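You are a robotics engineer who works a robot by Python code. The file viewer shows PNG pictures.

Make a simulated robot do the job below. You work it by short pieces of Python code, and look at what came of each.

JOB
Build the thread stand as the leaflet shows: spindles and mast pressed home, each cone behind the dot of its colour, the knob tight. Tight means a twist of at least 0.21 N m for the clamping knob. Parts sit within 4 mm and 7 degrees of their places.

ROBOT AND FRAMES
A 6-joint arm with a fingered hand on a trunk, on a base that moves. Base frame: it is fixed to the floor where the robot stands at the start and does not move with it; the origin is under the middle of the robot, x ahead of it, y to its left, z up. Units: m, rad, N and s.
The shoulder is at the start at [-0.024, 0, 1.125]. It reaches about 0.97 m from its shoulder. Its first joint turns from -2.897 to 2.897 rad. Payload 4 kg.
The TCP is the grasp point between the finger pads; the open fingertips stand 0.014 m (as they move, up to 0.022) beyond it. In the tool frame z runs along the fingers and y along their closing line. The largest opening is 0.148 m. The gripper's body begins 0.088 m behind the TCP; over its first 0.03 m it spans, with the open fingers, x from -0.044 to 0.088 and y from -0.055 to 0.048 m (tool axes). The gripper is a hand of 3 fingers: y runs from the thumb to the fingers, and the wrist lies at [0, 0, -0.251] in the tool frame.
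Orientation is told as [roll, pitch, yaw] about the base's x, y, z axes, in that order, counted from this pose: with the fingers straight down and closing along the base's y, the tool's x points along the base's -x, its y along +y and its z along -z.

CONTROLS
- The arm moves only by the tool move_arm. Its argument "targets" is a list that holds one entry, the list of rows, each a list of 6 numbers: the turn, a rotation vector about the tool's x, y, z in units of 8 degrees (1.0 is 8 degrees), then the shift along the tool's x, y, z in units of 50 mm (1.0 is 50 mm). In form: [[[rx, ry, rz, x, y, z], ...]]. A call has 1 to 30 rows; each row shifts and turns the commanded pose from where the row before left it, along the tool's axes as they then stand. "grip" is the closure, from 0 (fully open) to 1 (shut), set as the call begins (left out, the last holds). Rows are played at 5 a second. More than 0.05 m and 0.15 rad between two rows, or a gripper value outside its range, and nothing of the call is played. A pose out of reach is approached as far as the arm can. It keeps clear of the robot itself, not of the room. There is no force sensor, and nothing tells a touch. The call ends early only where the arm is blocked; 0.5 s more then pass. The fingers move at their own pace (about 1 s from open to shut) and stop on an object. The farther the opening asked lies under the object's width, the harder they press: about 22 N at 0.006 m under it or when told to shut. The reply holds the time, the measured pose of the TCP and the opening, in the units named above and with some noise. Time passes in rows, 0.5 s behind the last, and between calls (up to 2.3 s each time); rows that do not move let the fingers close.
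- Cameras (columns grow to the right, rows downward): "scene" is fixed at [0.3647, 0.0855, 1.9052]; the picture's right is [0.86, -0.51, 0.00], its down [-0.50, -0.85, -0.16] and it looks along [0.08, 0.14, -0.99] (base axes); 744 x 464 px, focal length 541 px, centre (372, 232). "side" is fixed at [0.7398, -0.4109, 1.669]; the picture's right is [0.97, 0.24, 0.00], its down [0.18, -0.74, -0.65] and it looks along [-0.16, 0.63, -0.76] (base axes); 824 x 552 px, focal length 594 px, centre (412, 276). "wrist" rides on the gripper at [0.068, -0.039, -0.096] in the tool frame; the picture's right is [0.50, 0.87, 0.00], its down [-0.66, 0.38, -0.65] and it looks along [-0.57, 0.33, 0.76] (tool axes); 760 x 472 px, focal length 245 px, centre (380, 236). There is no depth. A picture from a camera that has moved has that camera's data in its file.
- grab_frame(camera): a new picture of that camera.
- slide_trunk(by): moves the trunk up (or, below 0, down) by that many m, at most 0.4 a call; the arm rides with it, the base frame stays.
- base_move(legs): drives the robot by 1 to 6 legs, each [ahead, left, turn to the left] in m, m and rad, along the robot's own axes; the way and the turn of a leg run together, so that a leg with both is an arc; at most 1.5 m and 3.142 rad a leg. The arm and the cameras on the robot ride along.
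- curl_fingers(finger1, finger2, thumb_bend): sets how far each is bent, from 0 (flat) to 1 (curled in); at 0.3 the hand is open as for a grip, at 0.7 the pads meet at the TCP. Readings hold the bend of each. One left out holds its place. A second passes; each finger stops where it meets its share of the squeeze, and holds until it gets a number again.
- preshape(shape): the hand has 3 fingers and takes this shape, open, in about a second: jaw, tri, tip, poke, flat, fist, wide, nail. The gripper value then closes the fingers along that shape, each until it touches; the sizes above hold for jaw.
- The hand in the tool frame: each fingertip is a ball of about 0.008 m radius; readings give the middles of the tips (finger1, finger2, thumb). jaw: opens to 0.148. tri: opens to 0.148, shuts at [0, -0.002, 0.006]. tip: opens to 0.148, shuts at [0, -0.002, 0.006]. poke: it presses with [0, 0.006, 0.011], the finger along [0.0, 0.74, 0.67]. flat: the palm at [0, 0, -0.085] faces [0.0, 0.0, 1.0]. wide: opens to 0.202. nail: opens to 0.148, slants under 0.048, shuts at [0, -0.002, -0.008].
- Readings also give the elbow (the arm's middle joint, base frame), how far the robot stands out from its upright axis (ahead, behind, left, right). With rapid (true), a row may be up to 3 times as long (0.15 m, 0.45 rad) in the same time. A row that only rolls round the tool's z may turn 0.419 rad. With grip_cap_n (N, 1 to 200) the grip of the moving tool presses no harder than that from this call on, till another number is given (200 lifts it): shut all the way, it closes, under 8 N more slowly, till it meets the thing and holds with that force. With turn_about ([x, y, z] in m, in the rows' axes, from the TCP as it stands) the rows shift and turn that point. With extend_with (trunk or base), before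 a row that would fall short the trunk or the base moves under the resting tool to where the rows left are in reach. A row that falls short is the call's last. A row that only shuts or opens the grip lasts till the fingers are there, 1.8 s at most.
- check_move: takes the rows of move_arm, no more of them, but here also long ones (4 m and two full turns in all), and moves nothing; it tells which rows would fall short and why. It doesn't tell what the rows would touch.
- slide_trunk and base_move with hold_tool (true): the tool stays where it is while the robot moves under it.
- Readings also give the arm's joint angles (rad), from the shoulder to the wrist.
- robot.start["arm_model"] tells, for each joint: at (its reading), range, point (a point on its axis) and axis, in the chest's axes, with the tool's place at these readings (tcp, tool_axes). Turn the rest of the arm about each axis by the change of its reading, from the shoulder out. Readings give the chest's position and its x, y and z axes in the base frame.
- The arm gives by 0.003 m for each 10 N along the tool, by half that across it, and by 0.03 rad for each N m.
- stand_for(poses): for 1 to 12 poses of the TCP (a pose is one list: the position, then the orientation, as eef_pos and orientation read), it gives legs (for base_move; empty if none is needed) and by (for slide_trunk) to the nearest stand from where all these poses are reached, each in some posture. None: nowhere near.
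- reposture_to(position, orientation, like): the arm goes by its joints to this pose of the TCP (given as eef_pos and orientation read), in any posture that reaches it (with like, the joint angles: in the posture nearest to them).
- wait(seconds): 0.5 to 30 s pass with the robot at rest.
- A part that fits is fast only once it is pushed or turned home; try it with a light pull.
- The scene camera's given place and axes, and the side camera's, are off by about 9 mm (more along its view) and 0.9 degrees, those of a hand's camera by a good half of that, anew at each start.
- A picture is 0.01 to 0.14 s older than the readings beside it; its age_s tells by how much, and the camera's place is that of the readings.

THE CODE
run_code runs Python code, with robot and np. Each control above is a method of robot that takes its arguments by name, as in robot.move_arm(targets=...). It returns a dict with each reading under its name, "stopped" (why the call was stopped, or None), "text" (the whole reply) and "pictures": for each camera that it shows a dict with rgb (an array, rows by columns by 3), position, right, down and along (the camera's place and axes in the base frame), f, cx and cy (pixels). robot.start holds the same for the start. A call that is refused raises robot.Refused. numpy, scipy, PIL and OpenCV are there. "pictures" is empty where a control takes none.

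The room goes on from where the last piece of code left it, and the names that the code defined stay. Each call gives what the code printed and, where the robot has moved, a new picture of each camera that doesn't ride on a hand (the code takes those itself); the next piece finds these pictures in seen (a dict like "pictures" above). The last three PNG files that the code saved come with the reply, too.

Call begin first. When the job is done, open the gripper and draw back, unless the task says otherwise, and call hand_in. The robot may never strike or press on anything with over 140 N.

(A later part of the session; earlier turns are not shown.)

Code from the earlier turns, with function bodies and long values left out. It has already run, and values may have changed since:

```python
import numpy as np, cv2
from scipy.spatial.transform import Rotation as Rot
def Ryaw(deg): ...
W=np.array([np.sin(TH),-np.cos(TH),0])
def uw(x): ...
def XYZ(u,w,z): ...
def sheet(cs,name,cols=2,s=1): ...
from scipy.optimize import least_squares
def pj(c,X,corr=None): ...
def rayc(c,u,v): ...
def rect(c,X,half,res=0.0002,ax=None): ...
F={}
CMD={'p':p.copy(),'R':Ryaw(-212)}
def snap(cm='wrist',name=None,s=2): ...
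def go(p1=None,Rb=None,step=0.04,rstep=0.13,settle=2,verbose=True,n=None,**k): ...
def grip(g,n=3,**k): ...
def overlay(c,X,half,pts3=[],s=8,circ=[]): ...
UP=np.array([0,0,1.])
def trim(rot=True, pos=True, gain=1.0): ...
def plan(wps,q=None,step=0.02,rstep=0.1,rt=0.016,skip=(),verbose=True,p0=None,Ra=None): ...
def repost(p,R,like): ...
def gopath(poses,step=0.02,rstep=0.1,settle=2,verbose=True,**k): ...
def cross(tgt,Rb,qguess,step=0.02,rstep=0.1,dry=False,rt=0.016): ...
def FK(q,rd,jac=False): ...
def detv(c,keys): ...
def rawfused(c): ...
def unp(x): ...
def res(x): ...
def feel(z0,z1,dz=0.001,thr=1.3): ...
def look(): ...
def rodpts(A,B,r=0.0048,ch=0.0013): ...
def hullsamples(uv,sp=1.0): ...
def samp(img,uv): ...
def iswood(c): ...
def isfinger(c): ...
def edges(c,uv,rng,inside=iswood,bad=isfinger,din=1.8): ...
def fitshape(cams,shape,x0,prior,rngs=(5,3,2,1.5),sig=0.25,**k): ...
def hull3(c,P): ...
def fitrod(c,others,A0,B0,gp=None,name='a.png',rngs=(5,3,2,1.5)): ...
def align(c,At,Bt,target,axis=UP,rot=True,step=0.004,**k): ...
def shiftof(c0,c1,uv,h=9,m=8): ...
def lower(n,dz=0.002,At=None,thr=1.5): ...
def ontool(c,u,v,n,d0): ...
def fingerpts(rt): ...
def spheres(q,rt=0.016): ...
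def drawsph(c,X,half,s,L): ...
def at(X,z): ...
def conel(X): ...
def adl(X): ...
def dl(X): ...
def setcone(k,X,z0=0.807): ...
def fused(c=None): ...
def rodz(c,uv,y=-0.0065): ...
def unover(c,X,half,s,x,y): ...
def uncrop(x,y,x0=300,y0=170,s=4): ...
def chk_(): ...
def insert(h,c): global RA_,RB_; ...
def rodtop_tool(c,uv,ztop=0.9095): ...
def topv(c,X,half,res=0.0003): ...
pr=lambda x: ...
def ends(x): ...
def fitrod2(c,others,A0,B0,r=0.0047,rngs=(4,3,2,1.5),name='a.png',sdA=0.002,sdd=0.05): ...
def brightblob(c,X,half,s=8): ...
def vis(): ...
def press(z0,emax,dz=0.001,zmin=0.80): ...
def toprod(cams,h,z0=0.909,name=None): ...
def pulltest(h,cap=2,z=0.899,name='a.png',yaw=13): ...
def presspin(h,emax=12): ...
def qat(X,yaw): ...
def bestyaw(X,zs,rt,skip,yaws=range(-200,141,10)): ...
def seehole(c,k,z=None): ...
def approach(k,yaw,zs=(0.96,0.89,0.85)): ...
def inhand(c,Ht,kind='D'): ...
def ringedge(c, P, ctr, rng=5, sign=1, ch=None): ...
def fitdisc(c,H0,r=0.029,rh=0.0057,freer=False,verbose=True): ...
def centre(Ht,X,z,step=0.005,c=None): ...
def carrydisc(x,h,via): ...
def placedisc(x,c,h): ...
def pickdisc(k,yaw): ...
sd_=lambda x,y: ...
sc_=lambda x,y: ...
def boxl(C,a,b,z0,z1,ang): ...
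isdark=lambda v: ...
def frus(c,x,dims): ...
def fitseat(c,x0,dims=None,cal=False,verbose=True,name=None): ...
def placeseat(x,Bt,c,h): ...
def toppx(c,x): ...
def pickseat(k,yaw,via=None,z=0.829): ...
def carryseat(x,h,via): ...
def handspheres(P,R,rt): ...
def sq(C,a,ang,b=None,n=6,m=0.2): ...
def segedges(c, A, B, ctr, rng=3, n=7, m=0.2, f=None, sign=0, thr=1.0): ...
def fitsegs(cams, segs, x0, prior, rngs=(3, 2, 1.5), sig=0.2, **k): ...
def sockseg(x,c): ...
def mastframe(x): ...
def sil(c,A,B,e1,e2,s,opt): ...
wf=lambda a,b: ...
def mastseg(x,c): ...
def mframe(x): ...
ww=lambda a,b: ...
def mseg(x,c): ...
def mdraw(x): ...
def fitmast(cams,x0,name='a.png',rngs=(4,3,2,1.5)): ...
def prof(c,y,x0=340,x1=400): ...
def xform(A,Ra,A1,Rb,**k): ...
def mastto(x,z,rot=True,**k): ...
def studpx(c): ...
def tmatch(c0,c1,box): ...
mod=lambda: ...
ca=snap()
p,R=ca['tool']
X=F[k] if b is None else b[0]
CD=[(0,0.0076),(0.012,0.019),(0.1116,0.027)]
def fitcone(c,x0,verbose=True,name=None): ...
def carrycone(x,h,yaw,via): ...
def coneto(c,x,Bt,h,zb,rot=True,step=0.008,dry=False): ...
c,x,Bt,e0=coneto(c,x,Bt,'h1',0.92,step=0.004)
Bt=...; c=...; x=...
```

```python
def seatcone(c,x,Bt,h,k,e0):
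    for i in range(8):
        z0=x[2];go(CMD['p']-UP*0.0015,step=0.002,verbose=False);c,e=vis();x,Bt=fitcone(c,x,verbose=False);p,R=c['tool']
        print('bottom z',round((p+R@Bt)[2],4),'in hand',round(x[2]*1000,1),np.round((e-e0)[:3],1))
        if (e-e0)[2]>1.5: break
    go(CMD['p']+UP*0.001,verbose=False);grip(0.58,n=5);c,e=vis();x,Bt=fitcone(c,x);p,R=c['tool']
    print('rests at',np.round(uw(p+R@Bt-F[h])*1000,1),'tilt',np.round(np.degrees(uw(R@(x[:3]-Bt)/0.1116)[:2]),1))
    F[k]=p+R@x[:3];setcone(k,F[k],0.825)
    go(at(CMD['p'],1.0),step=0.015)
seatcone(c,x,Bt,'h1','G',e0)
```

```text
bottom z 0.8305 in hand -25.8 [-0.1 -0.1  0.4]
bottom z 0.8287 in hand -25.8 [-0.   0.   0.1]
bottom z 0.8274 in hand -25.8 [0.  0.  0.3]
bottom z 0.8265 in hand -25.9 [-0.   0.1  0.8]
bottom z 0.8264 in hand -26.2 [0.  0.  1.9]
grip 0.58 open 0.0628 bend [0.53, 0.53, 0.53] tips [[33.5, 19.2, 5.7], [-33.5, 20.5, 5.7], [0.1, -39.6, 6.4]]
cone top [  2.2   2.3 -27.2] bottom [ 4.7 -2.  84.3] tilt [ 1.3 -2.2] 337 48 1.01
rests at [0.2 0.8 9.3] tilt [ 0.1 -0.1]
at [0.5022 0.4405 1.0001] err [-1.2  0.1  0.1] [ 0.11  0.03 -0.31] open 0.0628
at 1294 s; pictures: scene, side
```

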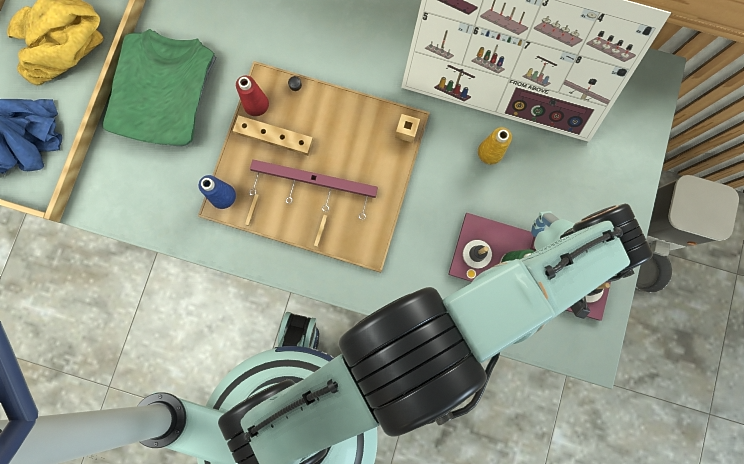

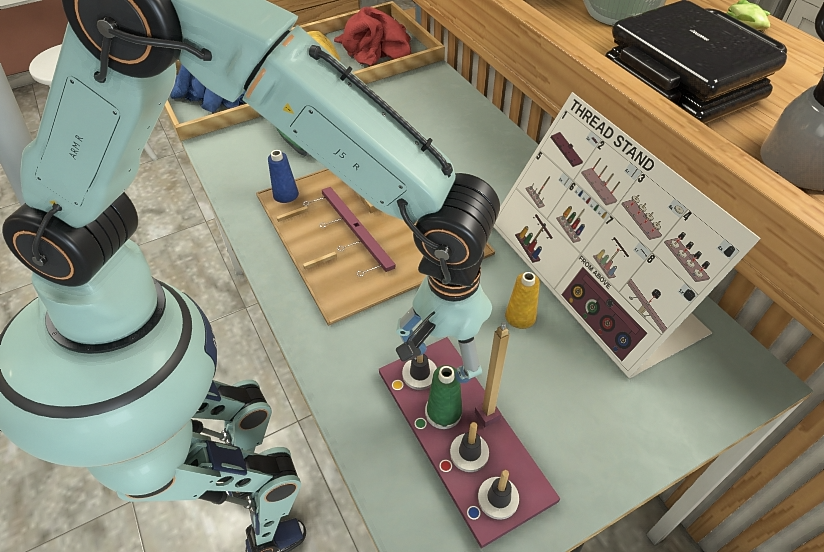

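```python
def pickcone(k,yaw,via,depth=0.032):
    wp=via+[(at(F[k],1.0),Ryaw(yaw))];plan(wp+[(at(F[k],F[k][2]-depth),None)],rt=0.0415,skip=('c'+k,))
    gopath(wp,step=0.03,grip=0.55)
    c=approach(k,yaw,zs=(0.99,0.955));b=seehole(c,k)
    if b is not None: F[k]=b[0]
    go(at(F[k],F[k][2]-depth),step=0.012);c=snap();p,R=c['tool'];x,Bt=fitcone(c,R.T@(F[k]-p))
    if np.linalg.norm(x[:2])>0.0008: go(CMD['p']+R@np.r_[x[:2],0],verbose=False);x[:2]=0
    grip(0.68,n=4,grip_cap_n=10);grip(1.0,n=7);x,Bt=fitcone(snap(),x)
    go(CMD['p']+UP*0.015,step=0.005,verbose=False);c=snap();x,Bt=fitcone(c,x,name='a.png');setcone(k,None)
    return x,Bt,c
x,Bt,c=pickcone('R',20,[(XYZ(0.46,0.39,1.01),None),(XYZ(0.50,0.20,1.01),Ryaw(25)),(XYZ(0.62,-0.08,1.01),Ryaw(20))])
print([(m,y) for m,y,_ in bestyaw(F['h2'],[0.906,0.95,1.0],0.039,('P','AA','DD'),yaws=range(-40,41,5))][:6])
```

```text
[0.46 0.39 1.01] q [ 0.76  0.25  1.96  0.17  0.85 -2.35] ikerr 0.0 dq 0.06 [(('palm', 'mast'), 38), (('f2', 'mast'), 47), (('f1', 'mast'), 48)]
[0.5  0.2  1.01] q [ 0.27  0.1   2.15  0.05  0.77 -1.56] ikerr 0.0 dq 0.09 [(('f2', 'cG9'), 69), (('f2', 'cG4'), 75), (('f1', 'P0'), 87)]
[ 0.62 -0.08  1.01] q [-0.37  0.41  1.65 -0.06  0.96 -0.77] ikerr 0.0 dq 0.06 [(('f0', 'cB4'), 145), (('f0', 'cB9'), 146), (('f2', 'P0'), 156)]
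[ 0.686 -0.177  1.   ] q [-0.48  0.68  1.19 -0.07  1.15 -0.67] ikerr 0.0 dq 0.09 [(('f0', 'cB4'), 147), (('f0', 'cB9'), 148), (('f0', 'cB3'), 159)]
[ 0.686 -0.177  0.887] q [-0.47  0.83  1.26 -0.07  0.93 -0.67] ikerr 0.0 dq 0.04 [(('f0', 'rack0'), 52), (('f2', 'rack4'), 53), (('f2', 'rack5'), 53)]
at [ 0.6849 -0.1762  1.0004] err [-0.8  0.6  0.4] [-0.16 -0.02  0.15] open 0.0667
0.955 [ 0.6  0.8 -0.4 -0.1  0.   0.1] (array([-0.6,  0.1, -0. ]), np.float64(7.6))
at [ 0.685  -0.1767  0.8851] err [-0.  -0.  -1.6] [-0.01  0.04 -0.05] open 0.0667
cone top [  0.5   0.2 -33.5] bottom [ 0.9  0.3 78.1] tilt [0.2 0.1] 341 48 0.92
grip 0.68 open 0.0472 bend [0.57, 0.57, 0.58] tips [[28.2, 15.5, 6.0], [-27.4, 16.3, 6.2], [-0.4, -30.9, 5.6]]
grip 1.0 open 0.0357 bend [0.6, 0.6, 0.6] tips [[22.7, 13.1, 6.4], [-23.3, 13.1, 6.2], [0.3, -25.6, 6.3]]
cone top [  1.3  -0.9 -33.4] bottom [ 2.  -0.3 78.2] tilt [0.4 0.3] 275 48 1.05
cone top [  2.2  -0.9 -33.6] bottom [ 1.4 -0.3 78. ] tilt [-0.4  0.3] 275 48 0.9
[(12, 15), (10, 10), (9, 20), (6, 5), (5, -40), (4, 25)]
at 1309 s; pictures: scene, side, a.png
```

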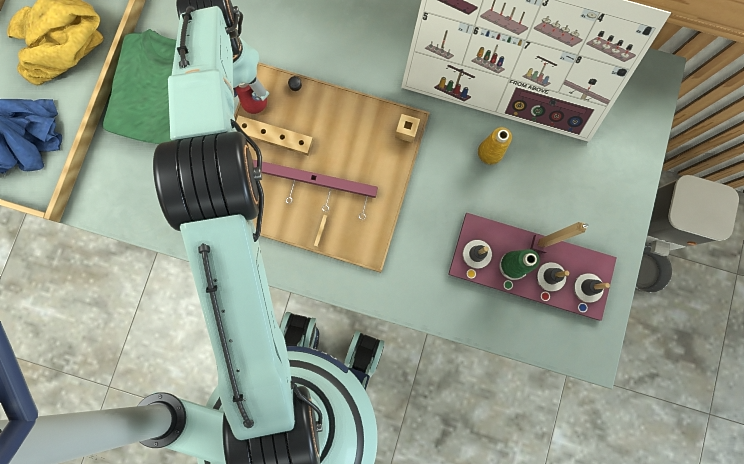

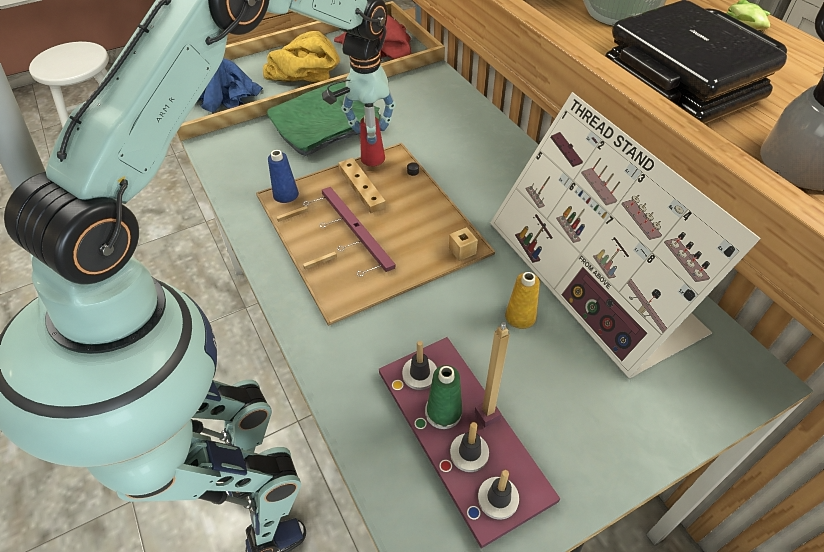

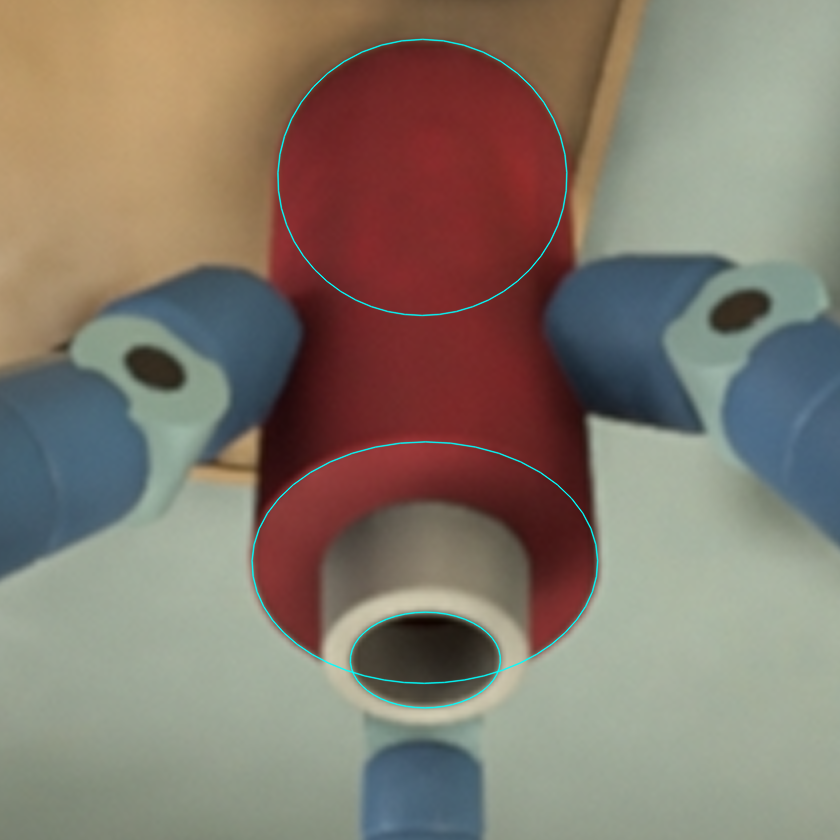

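```python
x,Bt,c=carrycone(x,'h2',13,[(at(CMD['p'],0.945),None),(XYZ(0.56,0.04,0.96),Ryaw(13)),(XYZ(0.46,0.24,1.025),None),(XYZ(0.435,0.44,1.025),None),(XYZ(0.45,0.52,1.02),None)])
coneto(c,x,Bt,'h2',0.826,dry=True)
sheet([c],'a.png',cols=1,s=1.5)
```

```text
[ 0.685 -0.177  0.945] q [-0.48  0.74  1.25 -0.07  1.04 -0.67] ikerr 0.0 dq 0.03 [(('f0', 'rack0'), 80), (('f2', 'rack3'), 82), (('f2', 'rack4'), 82)]
[0.56 0.04 0.96] q [-0.15  0.29  2.02 -0.03  0.7  -0.88] ikerr 0.0 dq 0.08 [(('f0', 'rack0'), 107), (('f0', 'rack1'), 107), (('f0', 'rack2'), 107)]
[0.46  0.24  1.025] q [ 0.41  0.02  2.21  0.07  0.8  -1.52] ikerr 0.0 dq 0.06 [(('f1', 'bar10'), 131), (('f1', 'bar9'), 132), (('f0', 'bar8'), 132)]
[0.435 0.44  1.025] q [ 0.86  0.27  1.89  0.13  0.9  -1.99] ikerr 0.0 dq 0.06 [(('f1', 'mast'), 57), (('f1', 'cG9'), 79), (('f1', 'cG4'), 88)]
[0.45 0.52 1.02] q [ 0.94  0.45  1.62  0.13  0.99 -2.06] ikerr 0.0 dq 0.06 [(('f1', 'mast'), 38), (('palm', 'mast'), 75), (('f1', 'cG9'), 78)]
[0.5   0.516 1.015] q [ 0.86  0.52  1.51  0.12  1.03 -1.97] ikerr 0.0 dq 0.04 [(('f1', 'mast'), 16), (('palm', 'mast'), 41), (('hand', 'mast'), 52)]
[0.5   0.516 0.908] q [ 0.84  0.67  1.58  0.14  0.81 -1.98] ikerr 0.0 dq 0.04 [(('palm', 'mast'), 12), (('f0', 'cG4'), 15), (('f1', 'mast'), 16)]
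cone top [  2.1   1.  -32.1] bottom [ 2.7 -0.3 79.5] tilt [ 0.3 -0.7] 272 48 0.92
at [0.4972 0.5163 1.011 ] err [-2.5 -0.2 -4. ] [ 0.42  0.25 -0.32] open 0.0355
cone top [  1.8   2.5 -31.8] bottom [ 3.1 -0.4 79.8] tilt [ 0.7 -1.5] 272 48 1.06
[0.501 0.519 0.906] q [ 0.85  0.68  1.57  0.18  0.81 -2.02] ikerr 0.0 dq 0.04 [(('palm', 'mast'), 14), (('f0', 'cG4'), 16), (('f1', 'mast'), 17)]
at 1320 s; pictures: scene, side, a.png
```

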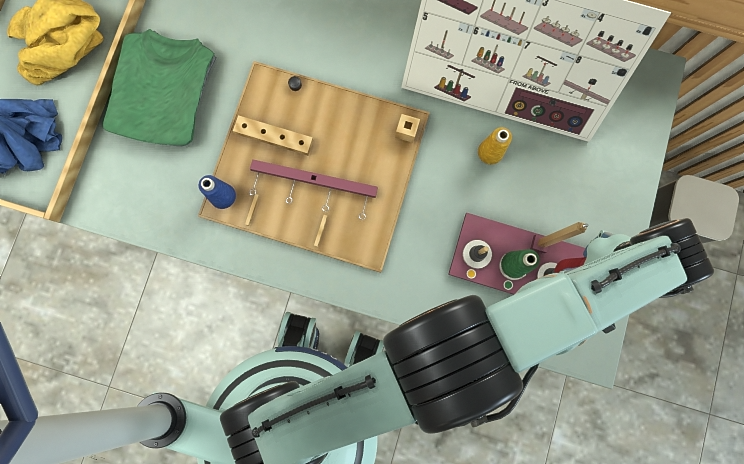

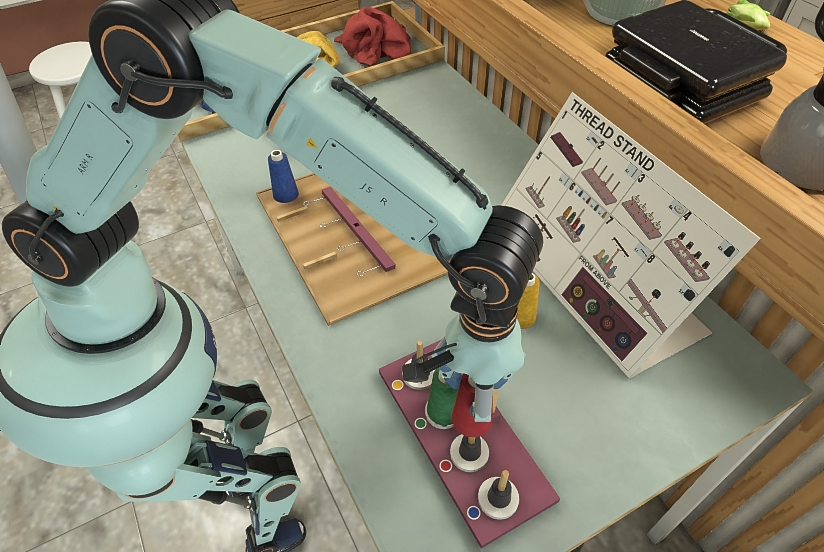

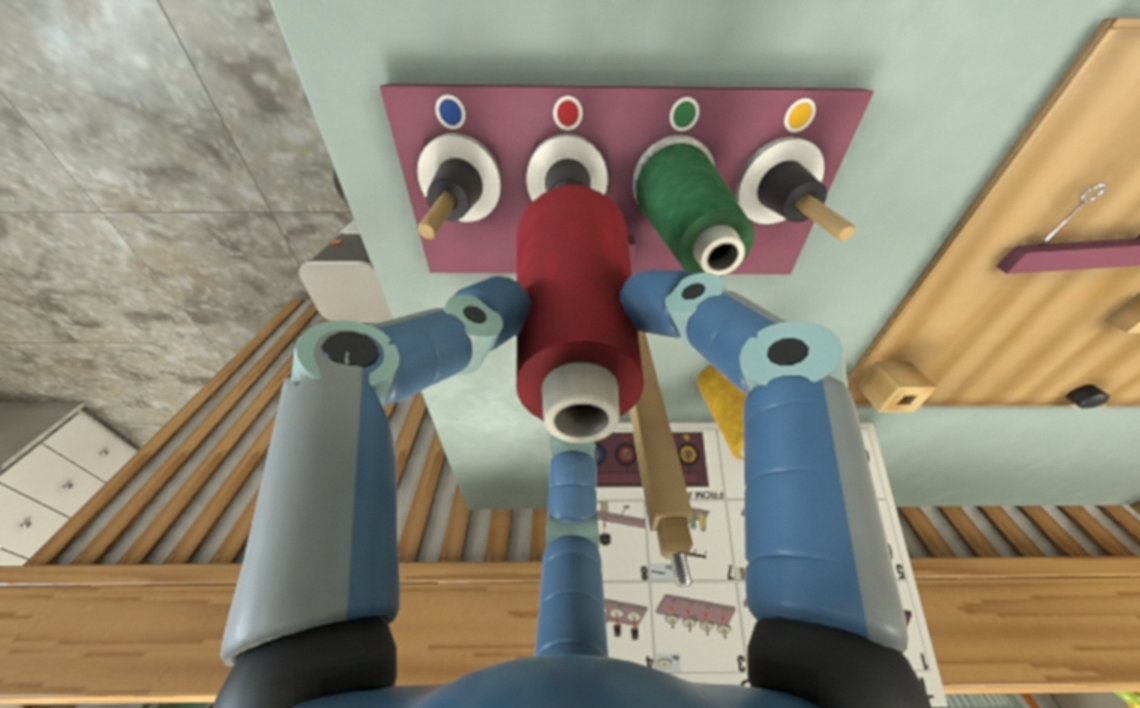

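```python
def lowercone(c,x,Bt,h,k):
    c,x,Bt,e0=coneto(c,x,Bt,h,0.92,step=0.004)
    for zb in (0.905,0.885,0.868,0.856,0.844,0.836,0.831):
        z0=x[2];c,x,Bt,e=coneto(c,x,Bt,h,zb,rot=zb>0.88,step=0.005)
        if (e-e0)[2]>2.2 or x[2]<z0-0.0015: raise Exception('early contact')
    seatcone(c,x,Bt,h,k,e)
lowercone(c,x,Bt,'h2','R')
```

```text
bottom z 0.9202 off [-0.1  0.4] tilt [ 0.1 -0.2] in hand z -31.7 err [-1.9 -0.1 -3.3]
bottom z 0.9048 off [ 0.1 -1.2] tilt [-0.3  0.4] in hand z -31.7 err [-2.3 -0.8 -3.4]
bottom z 0.8853 off [ 0.3 -0.8] tilt [-0.2  0.4] in hand z -31.7 err [-2.2 -1.1 -3.2]
bottom z 0.8678 off [0.5 0.2] tilt [-0.2  0.3] in hand z -31.6 err [-1.7 -0.9 -3.3]
bottom z 0.8557 off [ 0.1 -0.2] tilt [-0.5  0.4] in hand z -31.6 err [-2.1 -1.1 -3.6]
bottom z 0.8445 off [0.5 0.4] tilt [-0.4  0.4] in hand z -31.7 err [-1.5 -0.8 -3.2]
bottom z 0.836 off [-0.5 -0.6] tilt [0.1 0.7] in hand z -31.9 err [-1.3 -1.  -3.4]
bottom z 0.8313 off [-0.3 -0.1] tilt [0.1 0.7] in hand z -32.0 err [-1.6 -1.1 -3.1]
bottom z 0.83 in hand -31.9 [-0.   0.1  0.2]
bottom z 0.8283 in hand -31.9 [ 0.1  0.1 -0. ]
bottom z 0.827 in hand -32.0 [0.1 0.2 0.2]
bottom z 0.8264 in hand -32.1 [0.1 0.1 0.9]
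bottom z 0.8264 in hand -32.5 [0.1 0.1 2. ]
grip 0.58 open 0.0627 bend [0.53, 0.53, 0.53] tips [[33.5, 19.6, 6.0], [-34.1, 20.0, 5.9], [0.0, -38.6, 5.9]]
cone top [  1.8   2.5 -33.7] bottom [ 3.2  0.1 77.9] tilt [ 0.7 -1.2] 335 48 0.77
rests at [-0.2  0.6  9.4] tilt [-0.1  0.1]
at [0.4989 0.5198 0.9969] err [-3.  -1.  -3.1] [ 0.34  0.45 -0.31] open 0.0627
at 1337 s; pictures: scene, side
```

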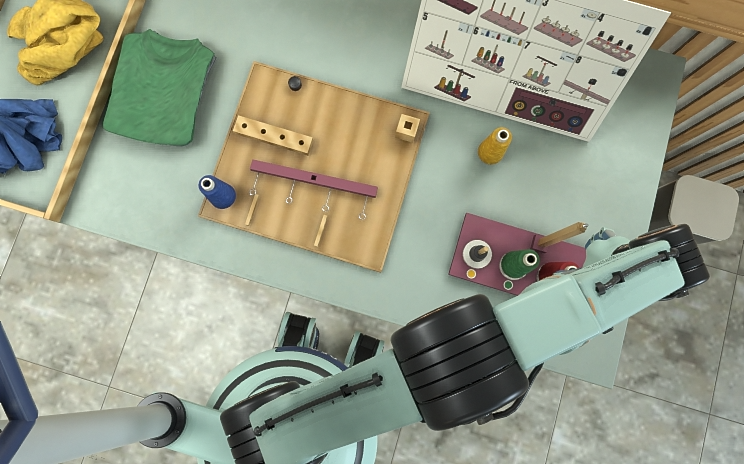

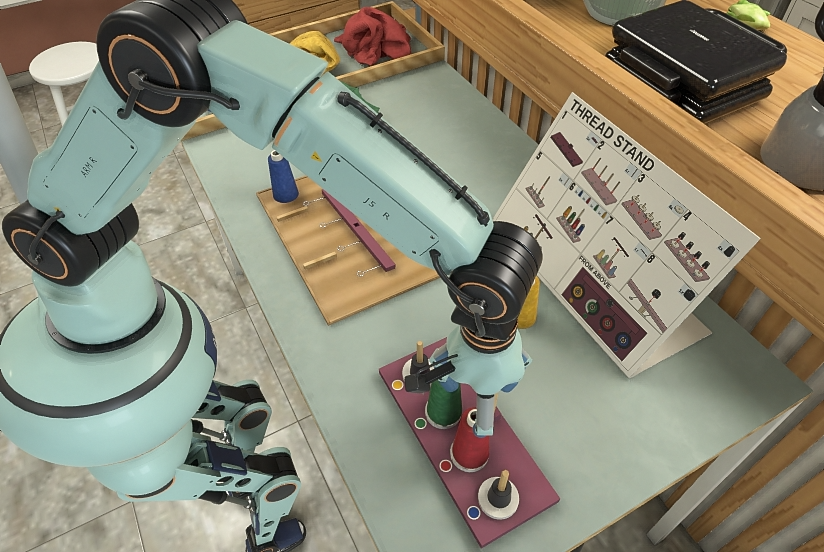

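```python
trim(gain=0.8)
x,Bt,c=pickcone('B',30,[(XYZ(0.43,0.52,1.01),Ryaw(13)),(XYZ(0.43,0.40,1.01),None),(XYZ(0.48,0.15,1.01),Ryaw(25)),(XYZ(0.48,-0.08,1.01),Ryaw(30))])
print([(m,y) for m,y,_ in bestyaw(F['h3'],[0.906,0.95,1.0],0.039,('P','AA','DD'),yaws=range(-40,61,5))][:8])
```

```text
[0.43 0.52 1.01] q [ 0.97  0.44  1.68  0.13  0.95 -2.1 ] ikerr 0.0 dq 0.04 [(('f1', 'mast'), 24), (('palm', 'mast'), 42), (('f1', 'cR9'), 53)]
[0.43 0.4  1.01] q [ 0.8   0.22  2.02  0.13  0.82 -1.94] ikerr 0.0 dq 0.06 [(('f1', 'mast'), 48), (('f1', 'cG9'), 62), (('f1', 'cR9'), 63)]
[0.48 0.15 1.01] q [ 0.14  0.03  2.24  0.03  0.75 -1.42] ikerr 0.0 dq 0.06 [(('f1', 'cG9'), 78), (('f1', 'cG4'), 82), (('f1', 'P0'), 88)]
[ 0.48 -0.08  1.01] q [-0.5   0.13  2.11 -0.09  0.79 -0.79] ikerr 0.0 dq 0.06 [(('f1', 'bar7'), 178), (('f1', 'bar6'), 178), (('f1', 'bar5'), 178)]
[ 0.473 -0.181  1.   ] q [-0.71  0.27  1.96 -0.12  0.82 -0.56] ikerr 0.0 dq 0.04 [(('f1', 'bar0'), 172), (('f1', 'bar1'), 174), (('f1', 'bar2'), 176)]
[ 0.473 -0.181  0.887] q [-0.69  0.49  2.02 -0.16  0.54 -0.52] ikerr 0.0 dq 0.05 [(('f2', 'table'), 74), (('f0', 'table'), 74), (('f1', 'table'), 74)]
at [ 0.4718 -0.1817  0.999 ] err [-1.5 -0.2 -1. ] [ 0.   -0.4  -0.18] open 0.0663
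0.955 [-0.2 -0.9 -0.3 -0.3  0.2  0.3] (array([-0.6, -0.8,  0. ]), np.float64(7.6))
at [ 0.4728 -0.1813  0.886 ] err [ 0.2  0.9 -0.6] [-0.11  0.08  0.07] open 0.0663
cone top [  1.1   0.1 -32.7] bottom [ 1.6  0.4 78.9] tilt [0.3 0.2] 295 48 0.98
grip 0.68 open 0.0461 bend [0.57, 0.57, 0.58] tips [[26.7, 15.9, 6.0], [-26.7, 16.1, 5.5], [0.2, -31.8, 5.7]]
grip 1.0 open 0.0364 bend [0.6, 0.6, 0.6] tips [[22.7, 13.0, 6.1], [-23.1, 12.6, 5.9], [0.3, -24.9, 5.6]]
cone top [ -0.4   0.8 -32.8] bottom [ 0.4  1.4 78.8] tilt [0.4 0.3] 234 48 0.97
cone top [ -0.6   0.9 -32.7] bottom [ 0.5  1.3 78.9] tilt [0.6 0.2] 220 48 0.89
[(34, 45), (34, 40), (30, 50), (30, 35), (26, 55), (26, 30), (22, 25), (17, 20)]
at 1353 s; pictures: scene, side, a.png
```

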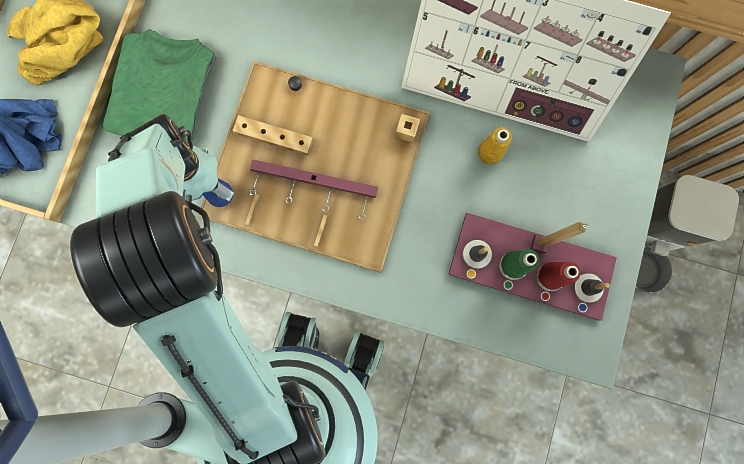

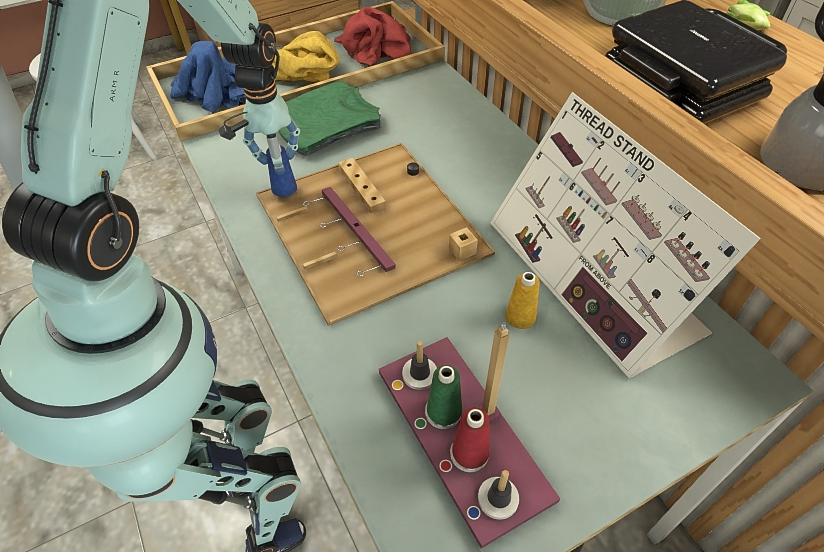

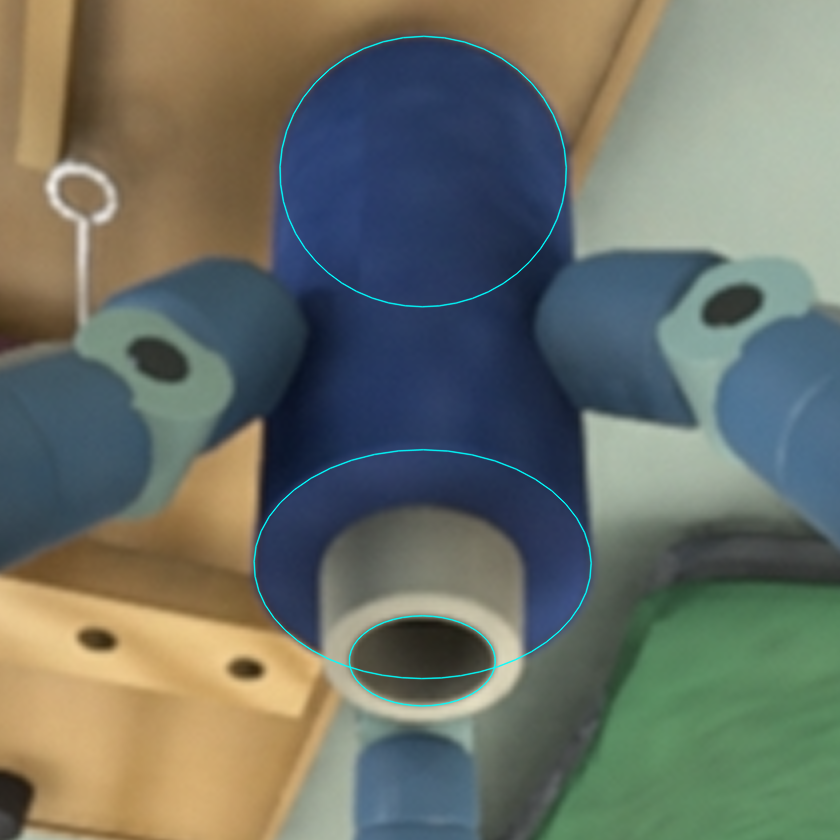

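```python
x,Bt,c=carrycone(x,'h3',30,[(at(CMD['p'],0.94),None),(XYZ(0.49,0.08,0.96),Ryaw(30)),(XYZ(0.455,0.26,1.025),None),(XYZ(0.43,0.44,1.025),None),(XYZ(0.435,0.58,1.025),None)])
coneto(c,x,Bt,'h3',0.826,dry=True)
lowercone(c,x,Bt,'h3','B')
```

```text
[ 0.472 -0.183  0.94 ] q [-0.71  0.38  2.   -0.15  0.67 -0.54] ikerr 0.0 dq 0.05 [(('f1', 'bar0'), 108), (('f0', 'table'), 108), (('f1', 'table'), 108)]
[0.49 0.08 0.96] q [-0.06  0.15  2.26 -0.01  0.6  -1.27] ikerr 0.0 dq 0.06 [(('f1', 'bar0'), 117), (('f1', 'bar1'), 118), (('f1', 'bar2'), 119)]
[0.455 0.26  1.025] q [ 0.47  0.03  2.19  0.08  0.8  -1.88] ikerr 0.0 dq 0.06 [(('f1', 'bar11'), 139), (('f1', 'bar12'), 139), (('f1', 'bar10'), 140)]
[0.43  0.44  1.025] q [ 0.87  0.26  1.9   0.13  0.9  -2.3 ] ikerr 0.0 dq 0.05 [(('f1', 'mast'), 71), (('f1', 'cG9'), 81), (('f1', 'cG4'), 89)]
[0.435 0.58  1.025] q [ 1.02  0.55  1.44  0.13  1.08 -2.43] ikerr 0.0 dq 0.07 [(('f1', 'mast'), 52), (('f1', 'cR9'), 80), (('f1', 'cG9'), 81)]
[0.499 0.594 1.015] q [ 0.95  0.69  1.21  0.12  1.17 -2.34] ikerr 0.0 dq 0.06 [(('f1', 'mast'), 78), (('f0', 'cR9'), 81), (('f1', 'cR9'), 85)]
[0.499 0.594 0.908] q [ 0.93  0.82  1.29  0.13  0.95 -2.35] ikerr 0.0 dq 0.04 [(('f0', 'cR4'), 27), (('f0', 'cR3'), 29), (('f0', 'cR2'), 34)]
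cone top [ -1.    0.8 -32.5] bottom [ 0.3  1.6 79.1] tilt [0.7 0.4] 258 48 0.83
at [0.4989 0.5957 1.0138] err [ 0.2  1.3 -1.2] [-0.01  0.21 -0.11] open 0.0365
cone top [ -0.9   0.5 -32.6] bottom [-0.   1.8 79. ] tilt [0.4 0.7] 230 48 0.74
[0.498 0.595 0.905] q [ 0.93  0.81  1.31  0.13  0.93 -2.35] ikerr 0.0 dq 0.04 [(('f0', 'cR4'), 27), (('f0', 'cR3'), 29), (('f0', 'cR2'), 34)]
bottom z 0.9199 off [ 0.2 -0.3] tilt [-0.   0.3] in hand z -32.6 err [ 0.9  1.3 -0.7]
bottom z 0.9053 off [-0.1 -0.3] tilt [ 0.5 -0.1] in hand z -32.5 err [ 1.3  0.7 -0.3]
bottom z 0.8842 off [-0.5  0.4] tilt [ 0.1 -0. ] in hand z -32.5 err [ 1.1  1.1 -1.1]
bottom z 0.8683 off [-0.5  0.7] tilt [ 0.  -0.5] in hand z -32.6 err [ 0.5  1.1 -0.9]
bottom z 0.8569 off [1.5 0.3] tilt [-0.2 -0.5] in hand z -32.7 err [ 1.7  1.3 -0. ]
bottom z 0.8435 off [-0.8  0.2] tilt [-0.3 -0.5] in hand z -32.7 err [ 0.8  1.6 -0.5]
bottom z 0.8358 off [ 0.5 -0.2] tilt [-0.3 -0.3] in hand z -32.6 err [ 1.1  1.8 -0.7]
bottom z 0.8313 off [ 0.5 -0.3] tilt [-0.2 -0.3] in hand z -32.6 err [ 1.6  1.6 -0.4]
bottom z 0.8299 in hand -32.6 [-0.9  0.3  0.1]
bottom z 0.828 in hand -32.6 [-0.9  0.4 -0.2]
bottom z 0.8267 in hand -32.6 [-1.1 -0.5 -0.1]
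bottom z 0.8264 in hand -33.0 [-0.9 -0.3  0.7]
bottom z 0.8264 in hand -33.2 [-0.9 -0.4  2. ]
grip 0.58 open 0.0631 bend [0.53, 0.53, 0.53] tips [[33.9, 19.0, 6.5], [-34.1, 19.5, 6.0], [-0.6, -38.7, 6.6]]
cone top [ -1.2   0.1 -34.4] bottom [ 0.2  1.7 77.2] tilt [0.7 0.8] 326 48 0.73
rests at [-0.9 -0.8  9.5] tilt [0. 0.]
at [0.496  0.5948 0.9992] err [-0.1  1.9 -0.8] [ 0.08 -0.11 -0.13] open 0.0631
at 1382 s; pictures: scene, side
```

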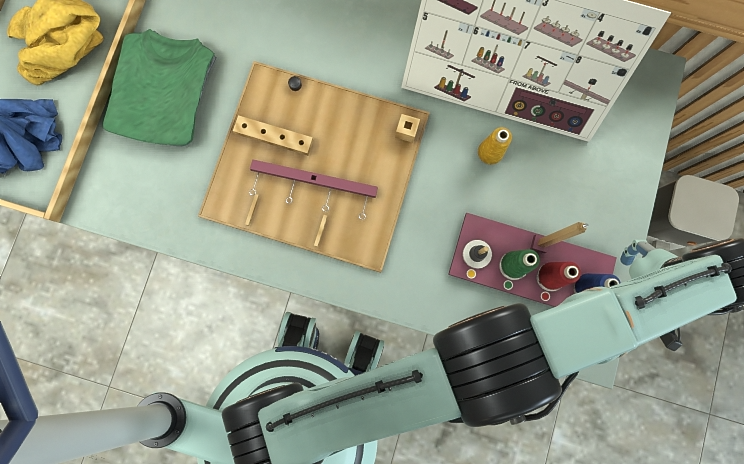

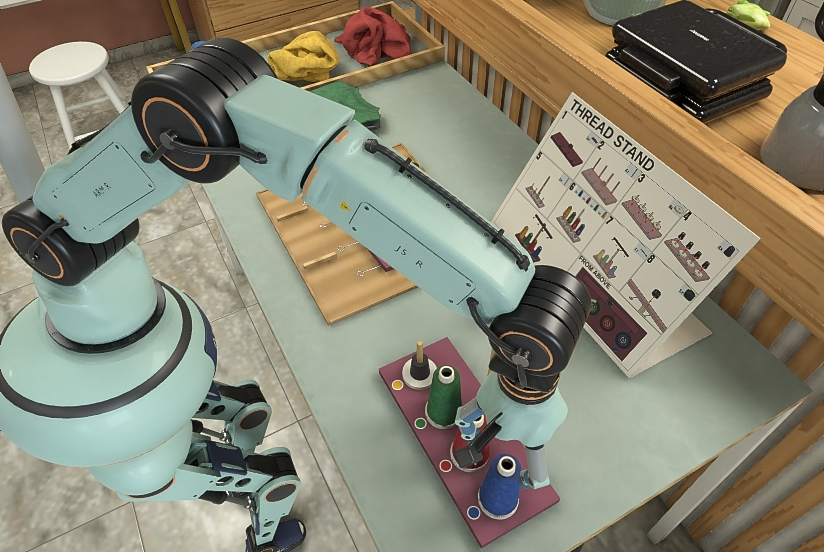

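```python
x,Bt,c=pickcone('Y',-17,[(XYZ(0.43,0.58,1.02),Ryaw(25)),(XYZ(0.425,0.38,1.02),Ryaw(13)),(XYZ(0.52,0.28,1.01),Ryaw(-10)),(XYZ(0.66,0.31,1.0),Ryaw(-17))])
print([(m,y) for m,y,_ in bestyaw(F['h0'],[0.906,0.95,1.0],0.039,('P','AA','DD'),yaws=range(-40,61,5))][:8])
```

```text
[0.43 0.58 1.02] q [ 1.03  0.55  1.46  0.13  1.06 -2.35] ikerr 0.0 dq 0.06 [(('f1', 'cB9'), 57), (('f2', 'cB9'), 64), (('f1', 'cB4'), 66)]
[0.425 0.38  1.02 ] q [ 0.78  0.16  2.06  0.13  0.83 -1.92] ikerr 0.0 dq 0.07 [(('f1', 'mast'), 51), (('f1', 'cR9'), 72), (('f1', 'cG9'), 73)]
[0.52 0.28 1.01] q [ 0.44  0.2   1.99  0.08  0.82 -1.14] ikerr 0.0 dq 0.11 [(('f1', 'cG9'), 91), (('f1', 'P0'), 92), (('f1', 'cG4'), 95)]
[0.66 0.31 1.  ] q [ 0.38  0.54  1.45  0.06  1.03 -0.94] ikerr 0.0 dq 0.08 [(('f2', 'P0'), 95), (('f1', 'P0'), 121), (('f2', 'cG4'), 125)]
[0.725 0.335 1.   ] q [ 0.38  0.74  1.08  0.05  1.2  -0.92] ikerr 0.0 dq 0.11 [(('f2', 'mast'), 129), (('f1', 'leaflet'), 133), (('palm', 'mast'), 148)]
[0.725 0.335 0.882] q [ 0.37  0.88  1.16  0.06  0.98 -0.93] ikerr 0.0 dq 0.04 [(('f2', 'table'), 68), (('f0', 'table'), 68), (('f1', 'table'), 69)]
at [0.7255 0.3367 0.9996] err [ 0.5  1.7 -0.4] [0.11 0.1  0.19] open 0.067
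0.955 [ 0.5 -0.6 -0.  -0.   0.1  0.2] (array([0.5, 1.2, 0. ]), np.float64(7.5))
at [0.7253 0.3367 0.8825] err [-0.2  0.5  1. ] [-0.07  0.15  0.08] open 0.067
cone top [  0.6  -0.1 -31.3] bottom [ 0.7 -0.1 80.3] tilt [ 0.1 -0. ] 324 48 0.88
grip 0.68 open 0.0478 bend [0.57, 0.57, 0.57] tips [[29.1, 15.9, 5.9], [-28.4, 15.2, 6.6], [0.4, -32.1, 6.1]]
grip 1.0 open 0.0376 bend [0.6, 0.61, 0.59] tips [[23.1, 12.9, 6.3], [-21.6, 12.2, 6.4], [-0.2, -27.6, 5.3]]
cone top [  1.8  -0.6 -31.3] bottom [ 2.  -1.1 80.3] tilt [ 0.1 -0.3] 252 48 0.95
cone top [  1.8  -0.5 -31.3] bottom [ 2.1 -1.1 80.3] tilt [ 0.1 -0.3] 250 48 0.96
[(35, -15), (35, -20), (31, -10), (31, -25), (27, -5), (27, -30), (23, 0), (23, -35)]
at 1396 s; pictures: scene, side, a.png
```

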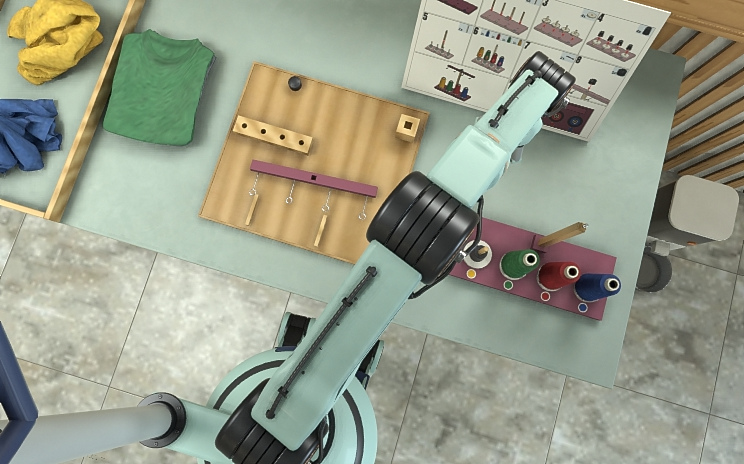

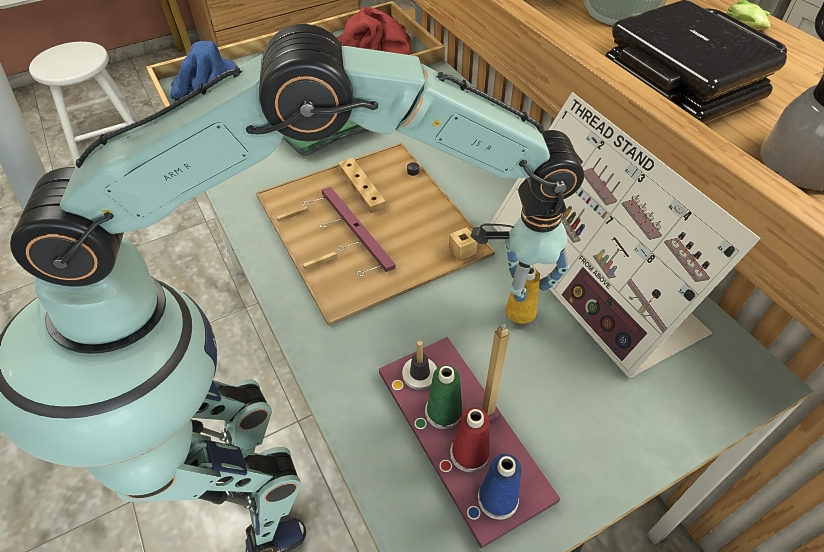

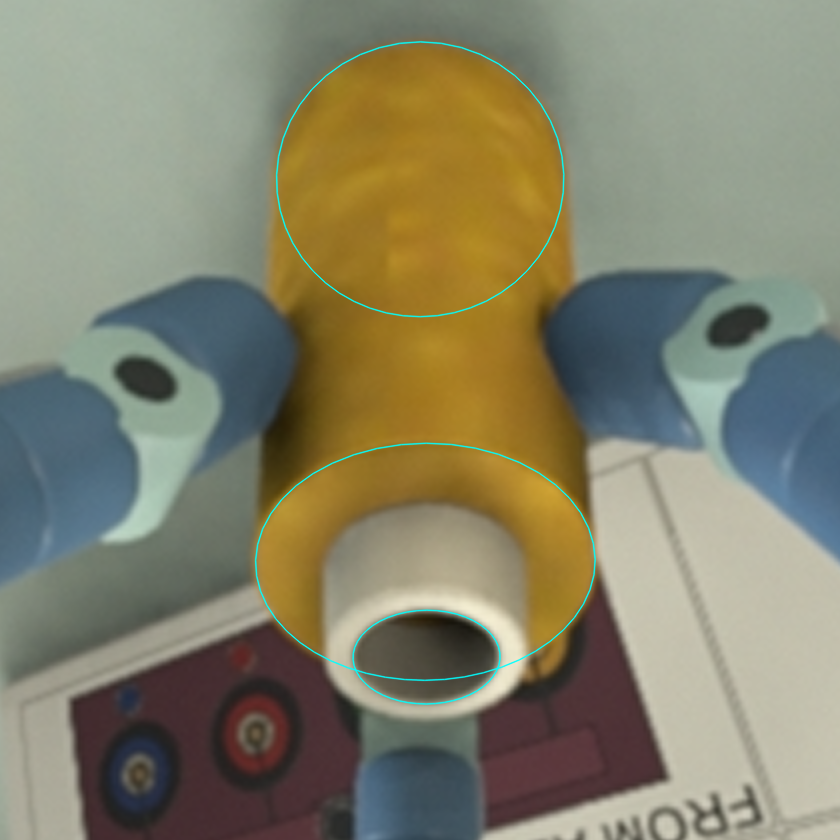

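```python
x,Bt,c=carrycone(x,'h0',-15,[(XYZ(0.71,0.33,0.95),None),(XYZ(0.62,0.32,1.015),Ryaw(-15)),(XYZ(0.53,0.33,1.015),None)])
coneto(c,x,Bt,'h0',0.826,dry=True)
lowercone(c,x,Bt,'h0','Y')
```

```text
[0.71 0.33 0.95] q [ 0.38  0.74  1.22  0.06  1.05 -0.93] ikerr 0.0 dq 0.04 [(('f2', 'table'), 101), (('f0', 'table'), 101), (('f1', 'table'), 101)]
[0.62  0.32  1.015] q [ 0.43  0.44  1.59  0.07  1.   -1.03] ikerr 0.0 dq 0.07 [(('f2', 'mast'), 109), (('palm', 'mast'), 122), (('hand', 'mast'), 134)]
[0.53  0.33  1.015] q [ 0.53  0.27  1.88  0.09  0.88 -1.15] ikerr 0.0 dq 0.06 [(('f2', 'cG9'), 103), (('f1', 'mast'), 103), (('palm', 'mast'), 104)]
[0.502 0.361 1.015] q [ 0.63  0.26  1.91  0.1   0.87 -1.25] ikerr 0.0 dq 0.03 [(('f1', 'mast'), 71), (('f2', 'cG9'), 84), (('palm', 'mast'), 86)]
[0.502 0.361 0.908] q [ 0.61  0.45  1.98  0.13  0.61 -1.28] ikerr 0.0 dq 0.05 [(('f2', 'cG4'), 35), (('f2', 'cG3'), 36), (('f1', 'cG4'), 39)]
cone top [  2.5  -0.1 -31.6] bottom [ 1.9 -1.2 80. ] tilt [-0.3 -0.6] 263 48 1.05
at [0.5014 0.3602 1.0142] err [-0.3 -0.3 -0.8] [ 0.36 -0.12 -0.34] open 0.0377
cone top [  1.9   0.4 -30.9] bottom [ 2.1 -1.4 80.6] tilt [ 0.1 -0.9] 248 48 1.03
[0.503 0.362 0.907] q [ 0.62  0.45  1.98  0.16  0.6  -1.31] ikerr 0.0 dq 0.05 [(('f2', 'cG4'), 33), (('f2', 'cG3'), 34), (('f2', 'cG2'), 37)]
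bottom z 0.9207 off [0.  0.6] tilt [ 0.1 -0.1] in hand z -31.0 err [-0.2 -0.2  0.9]
bottom z 0.905 off [0.  0.7] tilt [ 0.  -0.3] in hand z -30.9 err [-0.   0.2  0.9]
bottom z 0.8853 off [-0.1 -1. ] tilt [0.2 0.2] in hand z -30.8 err [ 0.2 -0.5  1.3]
bottom z 0.8674 off [-1.2 -0.6] tilt [0.2 0.4] in hand z -30.8 err [-1.  -1.   0.7]
bottom z 0.8561 off [0.5 1.4] tilt [0.2 0.3] in hand z -30.8 err [-0.6  0.2  0.8]
bottom z 0.8445 off [0.4 0.1] tilt [0.2 0.2] in hand z -30.8 err [-0.3  0.3  1.3]
bottom z 0.8359 off [ 0.2 -0.7] tilt [0.2 0.2] in hand z -30.9 err [ 0.  -0.5  1.1]
bottom z 0.8307 off [-0.6 -0. ] tilt [0.2 0.3] in hand z -30.9 err [-0.6 -0.5  0.8]
bottom z 0.8298 in hand -31.1 [-0.1  0.   0.3]
bottom z 0.8283 in hand -31.1 [0.1 0.  0.4]
bottom z 0.827 in hand -31.2 [0.1 0.1 0.5]
bottom z 0.8266 in hand -31.2 [0.2 0.1 1.5]
grip 0.58 open 0.061 bend [0.53, 0.53, 0.53] tips [[34.2, 19.5, 6.3], [-33.9, 19.0, 6.1], [0.0, -39.5, 5.3]]
cone top [  2.6   0.4 -31.7] bottom [ 2.3 -1.4 79.9] tilt [-0.2 -0.9] 331 48 1.05
rests at [-0.5 -0.2  9.8] tilt [-0.1  0. ]
at [0.5031 0.3624 1.0004] err [ 0.3 -0.4  0.4] [ 0.21 -0.3  -0.29] open 0.0613
at 1417 s; pictures: scene, side
```

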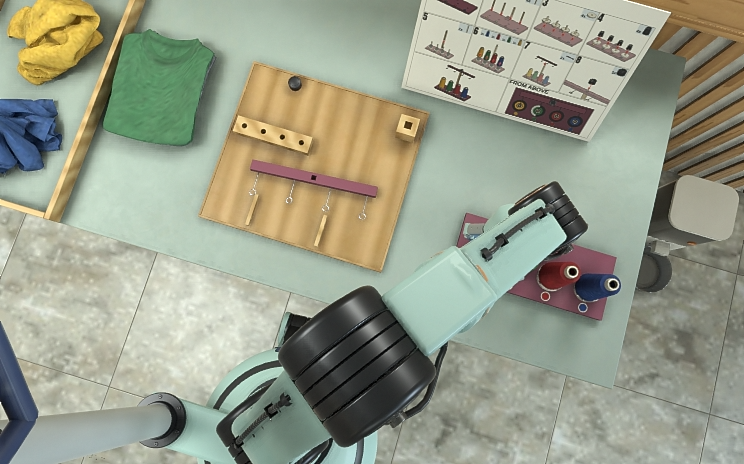

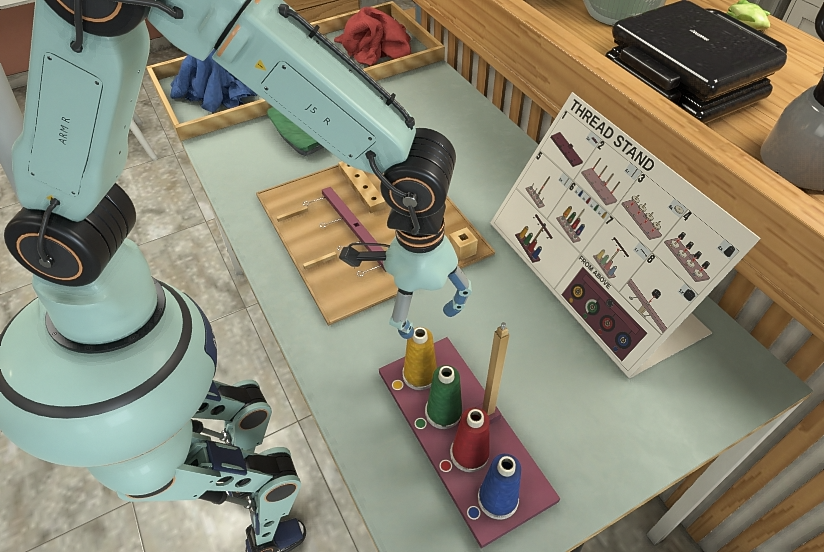

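```python
trim(gain=0.8)
HB=XYZ(0.561,-0.007,0.821);BV=[]
def camover(X,yaw,z,back=0.012):
    R=Ryaw(yaw);v=R@np.array([0.068,-0.039,0]);return at(X,z)-v*(1-back/np.linalg.norm(v))
go(XYZ(0.52,0.20,1.0),Ryaw(13),step=0.03,verbose=False)
for X,y in ((camover(HB,13,0.87,0.006),13),(at(HB,0.90),13),(at(HB,0.93)+W*0.04,-77),(camover(HB,-77,0.87,0.008),-77)):
    plan([(X,Ryaw(y))],rt=0.039)
    go(X,Ryaw(y),step=0.025,rstep=0.14,settle=3,verbose=False);BV.append(snap())
sheet(BV,'a.png',cols=2)
sheet([rect(k_,HB,0.016,0.0001)[0] for k_ in BV],'b.png',cols=4)
```

```text
[ 0.633 -0.007  0.87 ] q [-0.22  0.62  1.75 -0.05  0.65 -0.8 ] ikerr 0.0 dq 0.05 [(('f0', 'rack13'), 30), (('f0', 'rack12'), 30), (('f0', 'rack11'), 32)]
[ 0.561 -0.007  0.9  ] q [-0.25  0.43  2.01 -0.06  0.57 -0.75] ikerr 0.0 dq 0.07 [(('f0', 'rack13'), 39), (('f0', 'rack12'), 40), (('f0', 'rack11'), 43)]
[0.561 0.033 0.93 ] q [-0.16  0.36  2.03 -0.04  0.63  0.71] ikerr 0.0 dq 0.09 [(('f0', 'bar5'), 68), (('f0', 'bar4'), 68), (('f2', 'bar8'), 69)]
[0.561 0.063 0.87 ] q [-0.09  0.48  2.05 -0.03  0.48  0.63] ikerr 0.0 dq 0.04 [(('f1', 'bar12'), 36), (('f1', 'bar11'), 37), (('f1', 'bar13'), 37)]
at 1428 s; pictures: scene, side, a.png, b.png
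```

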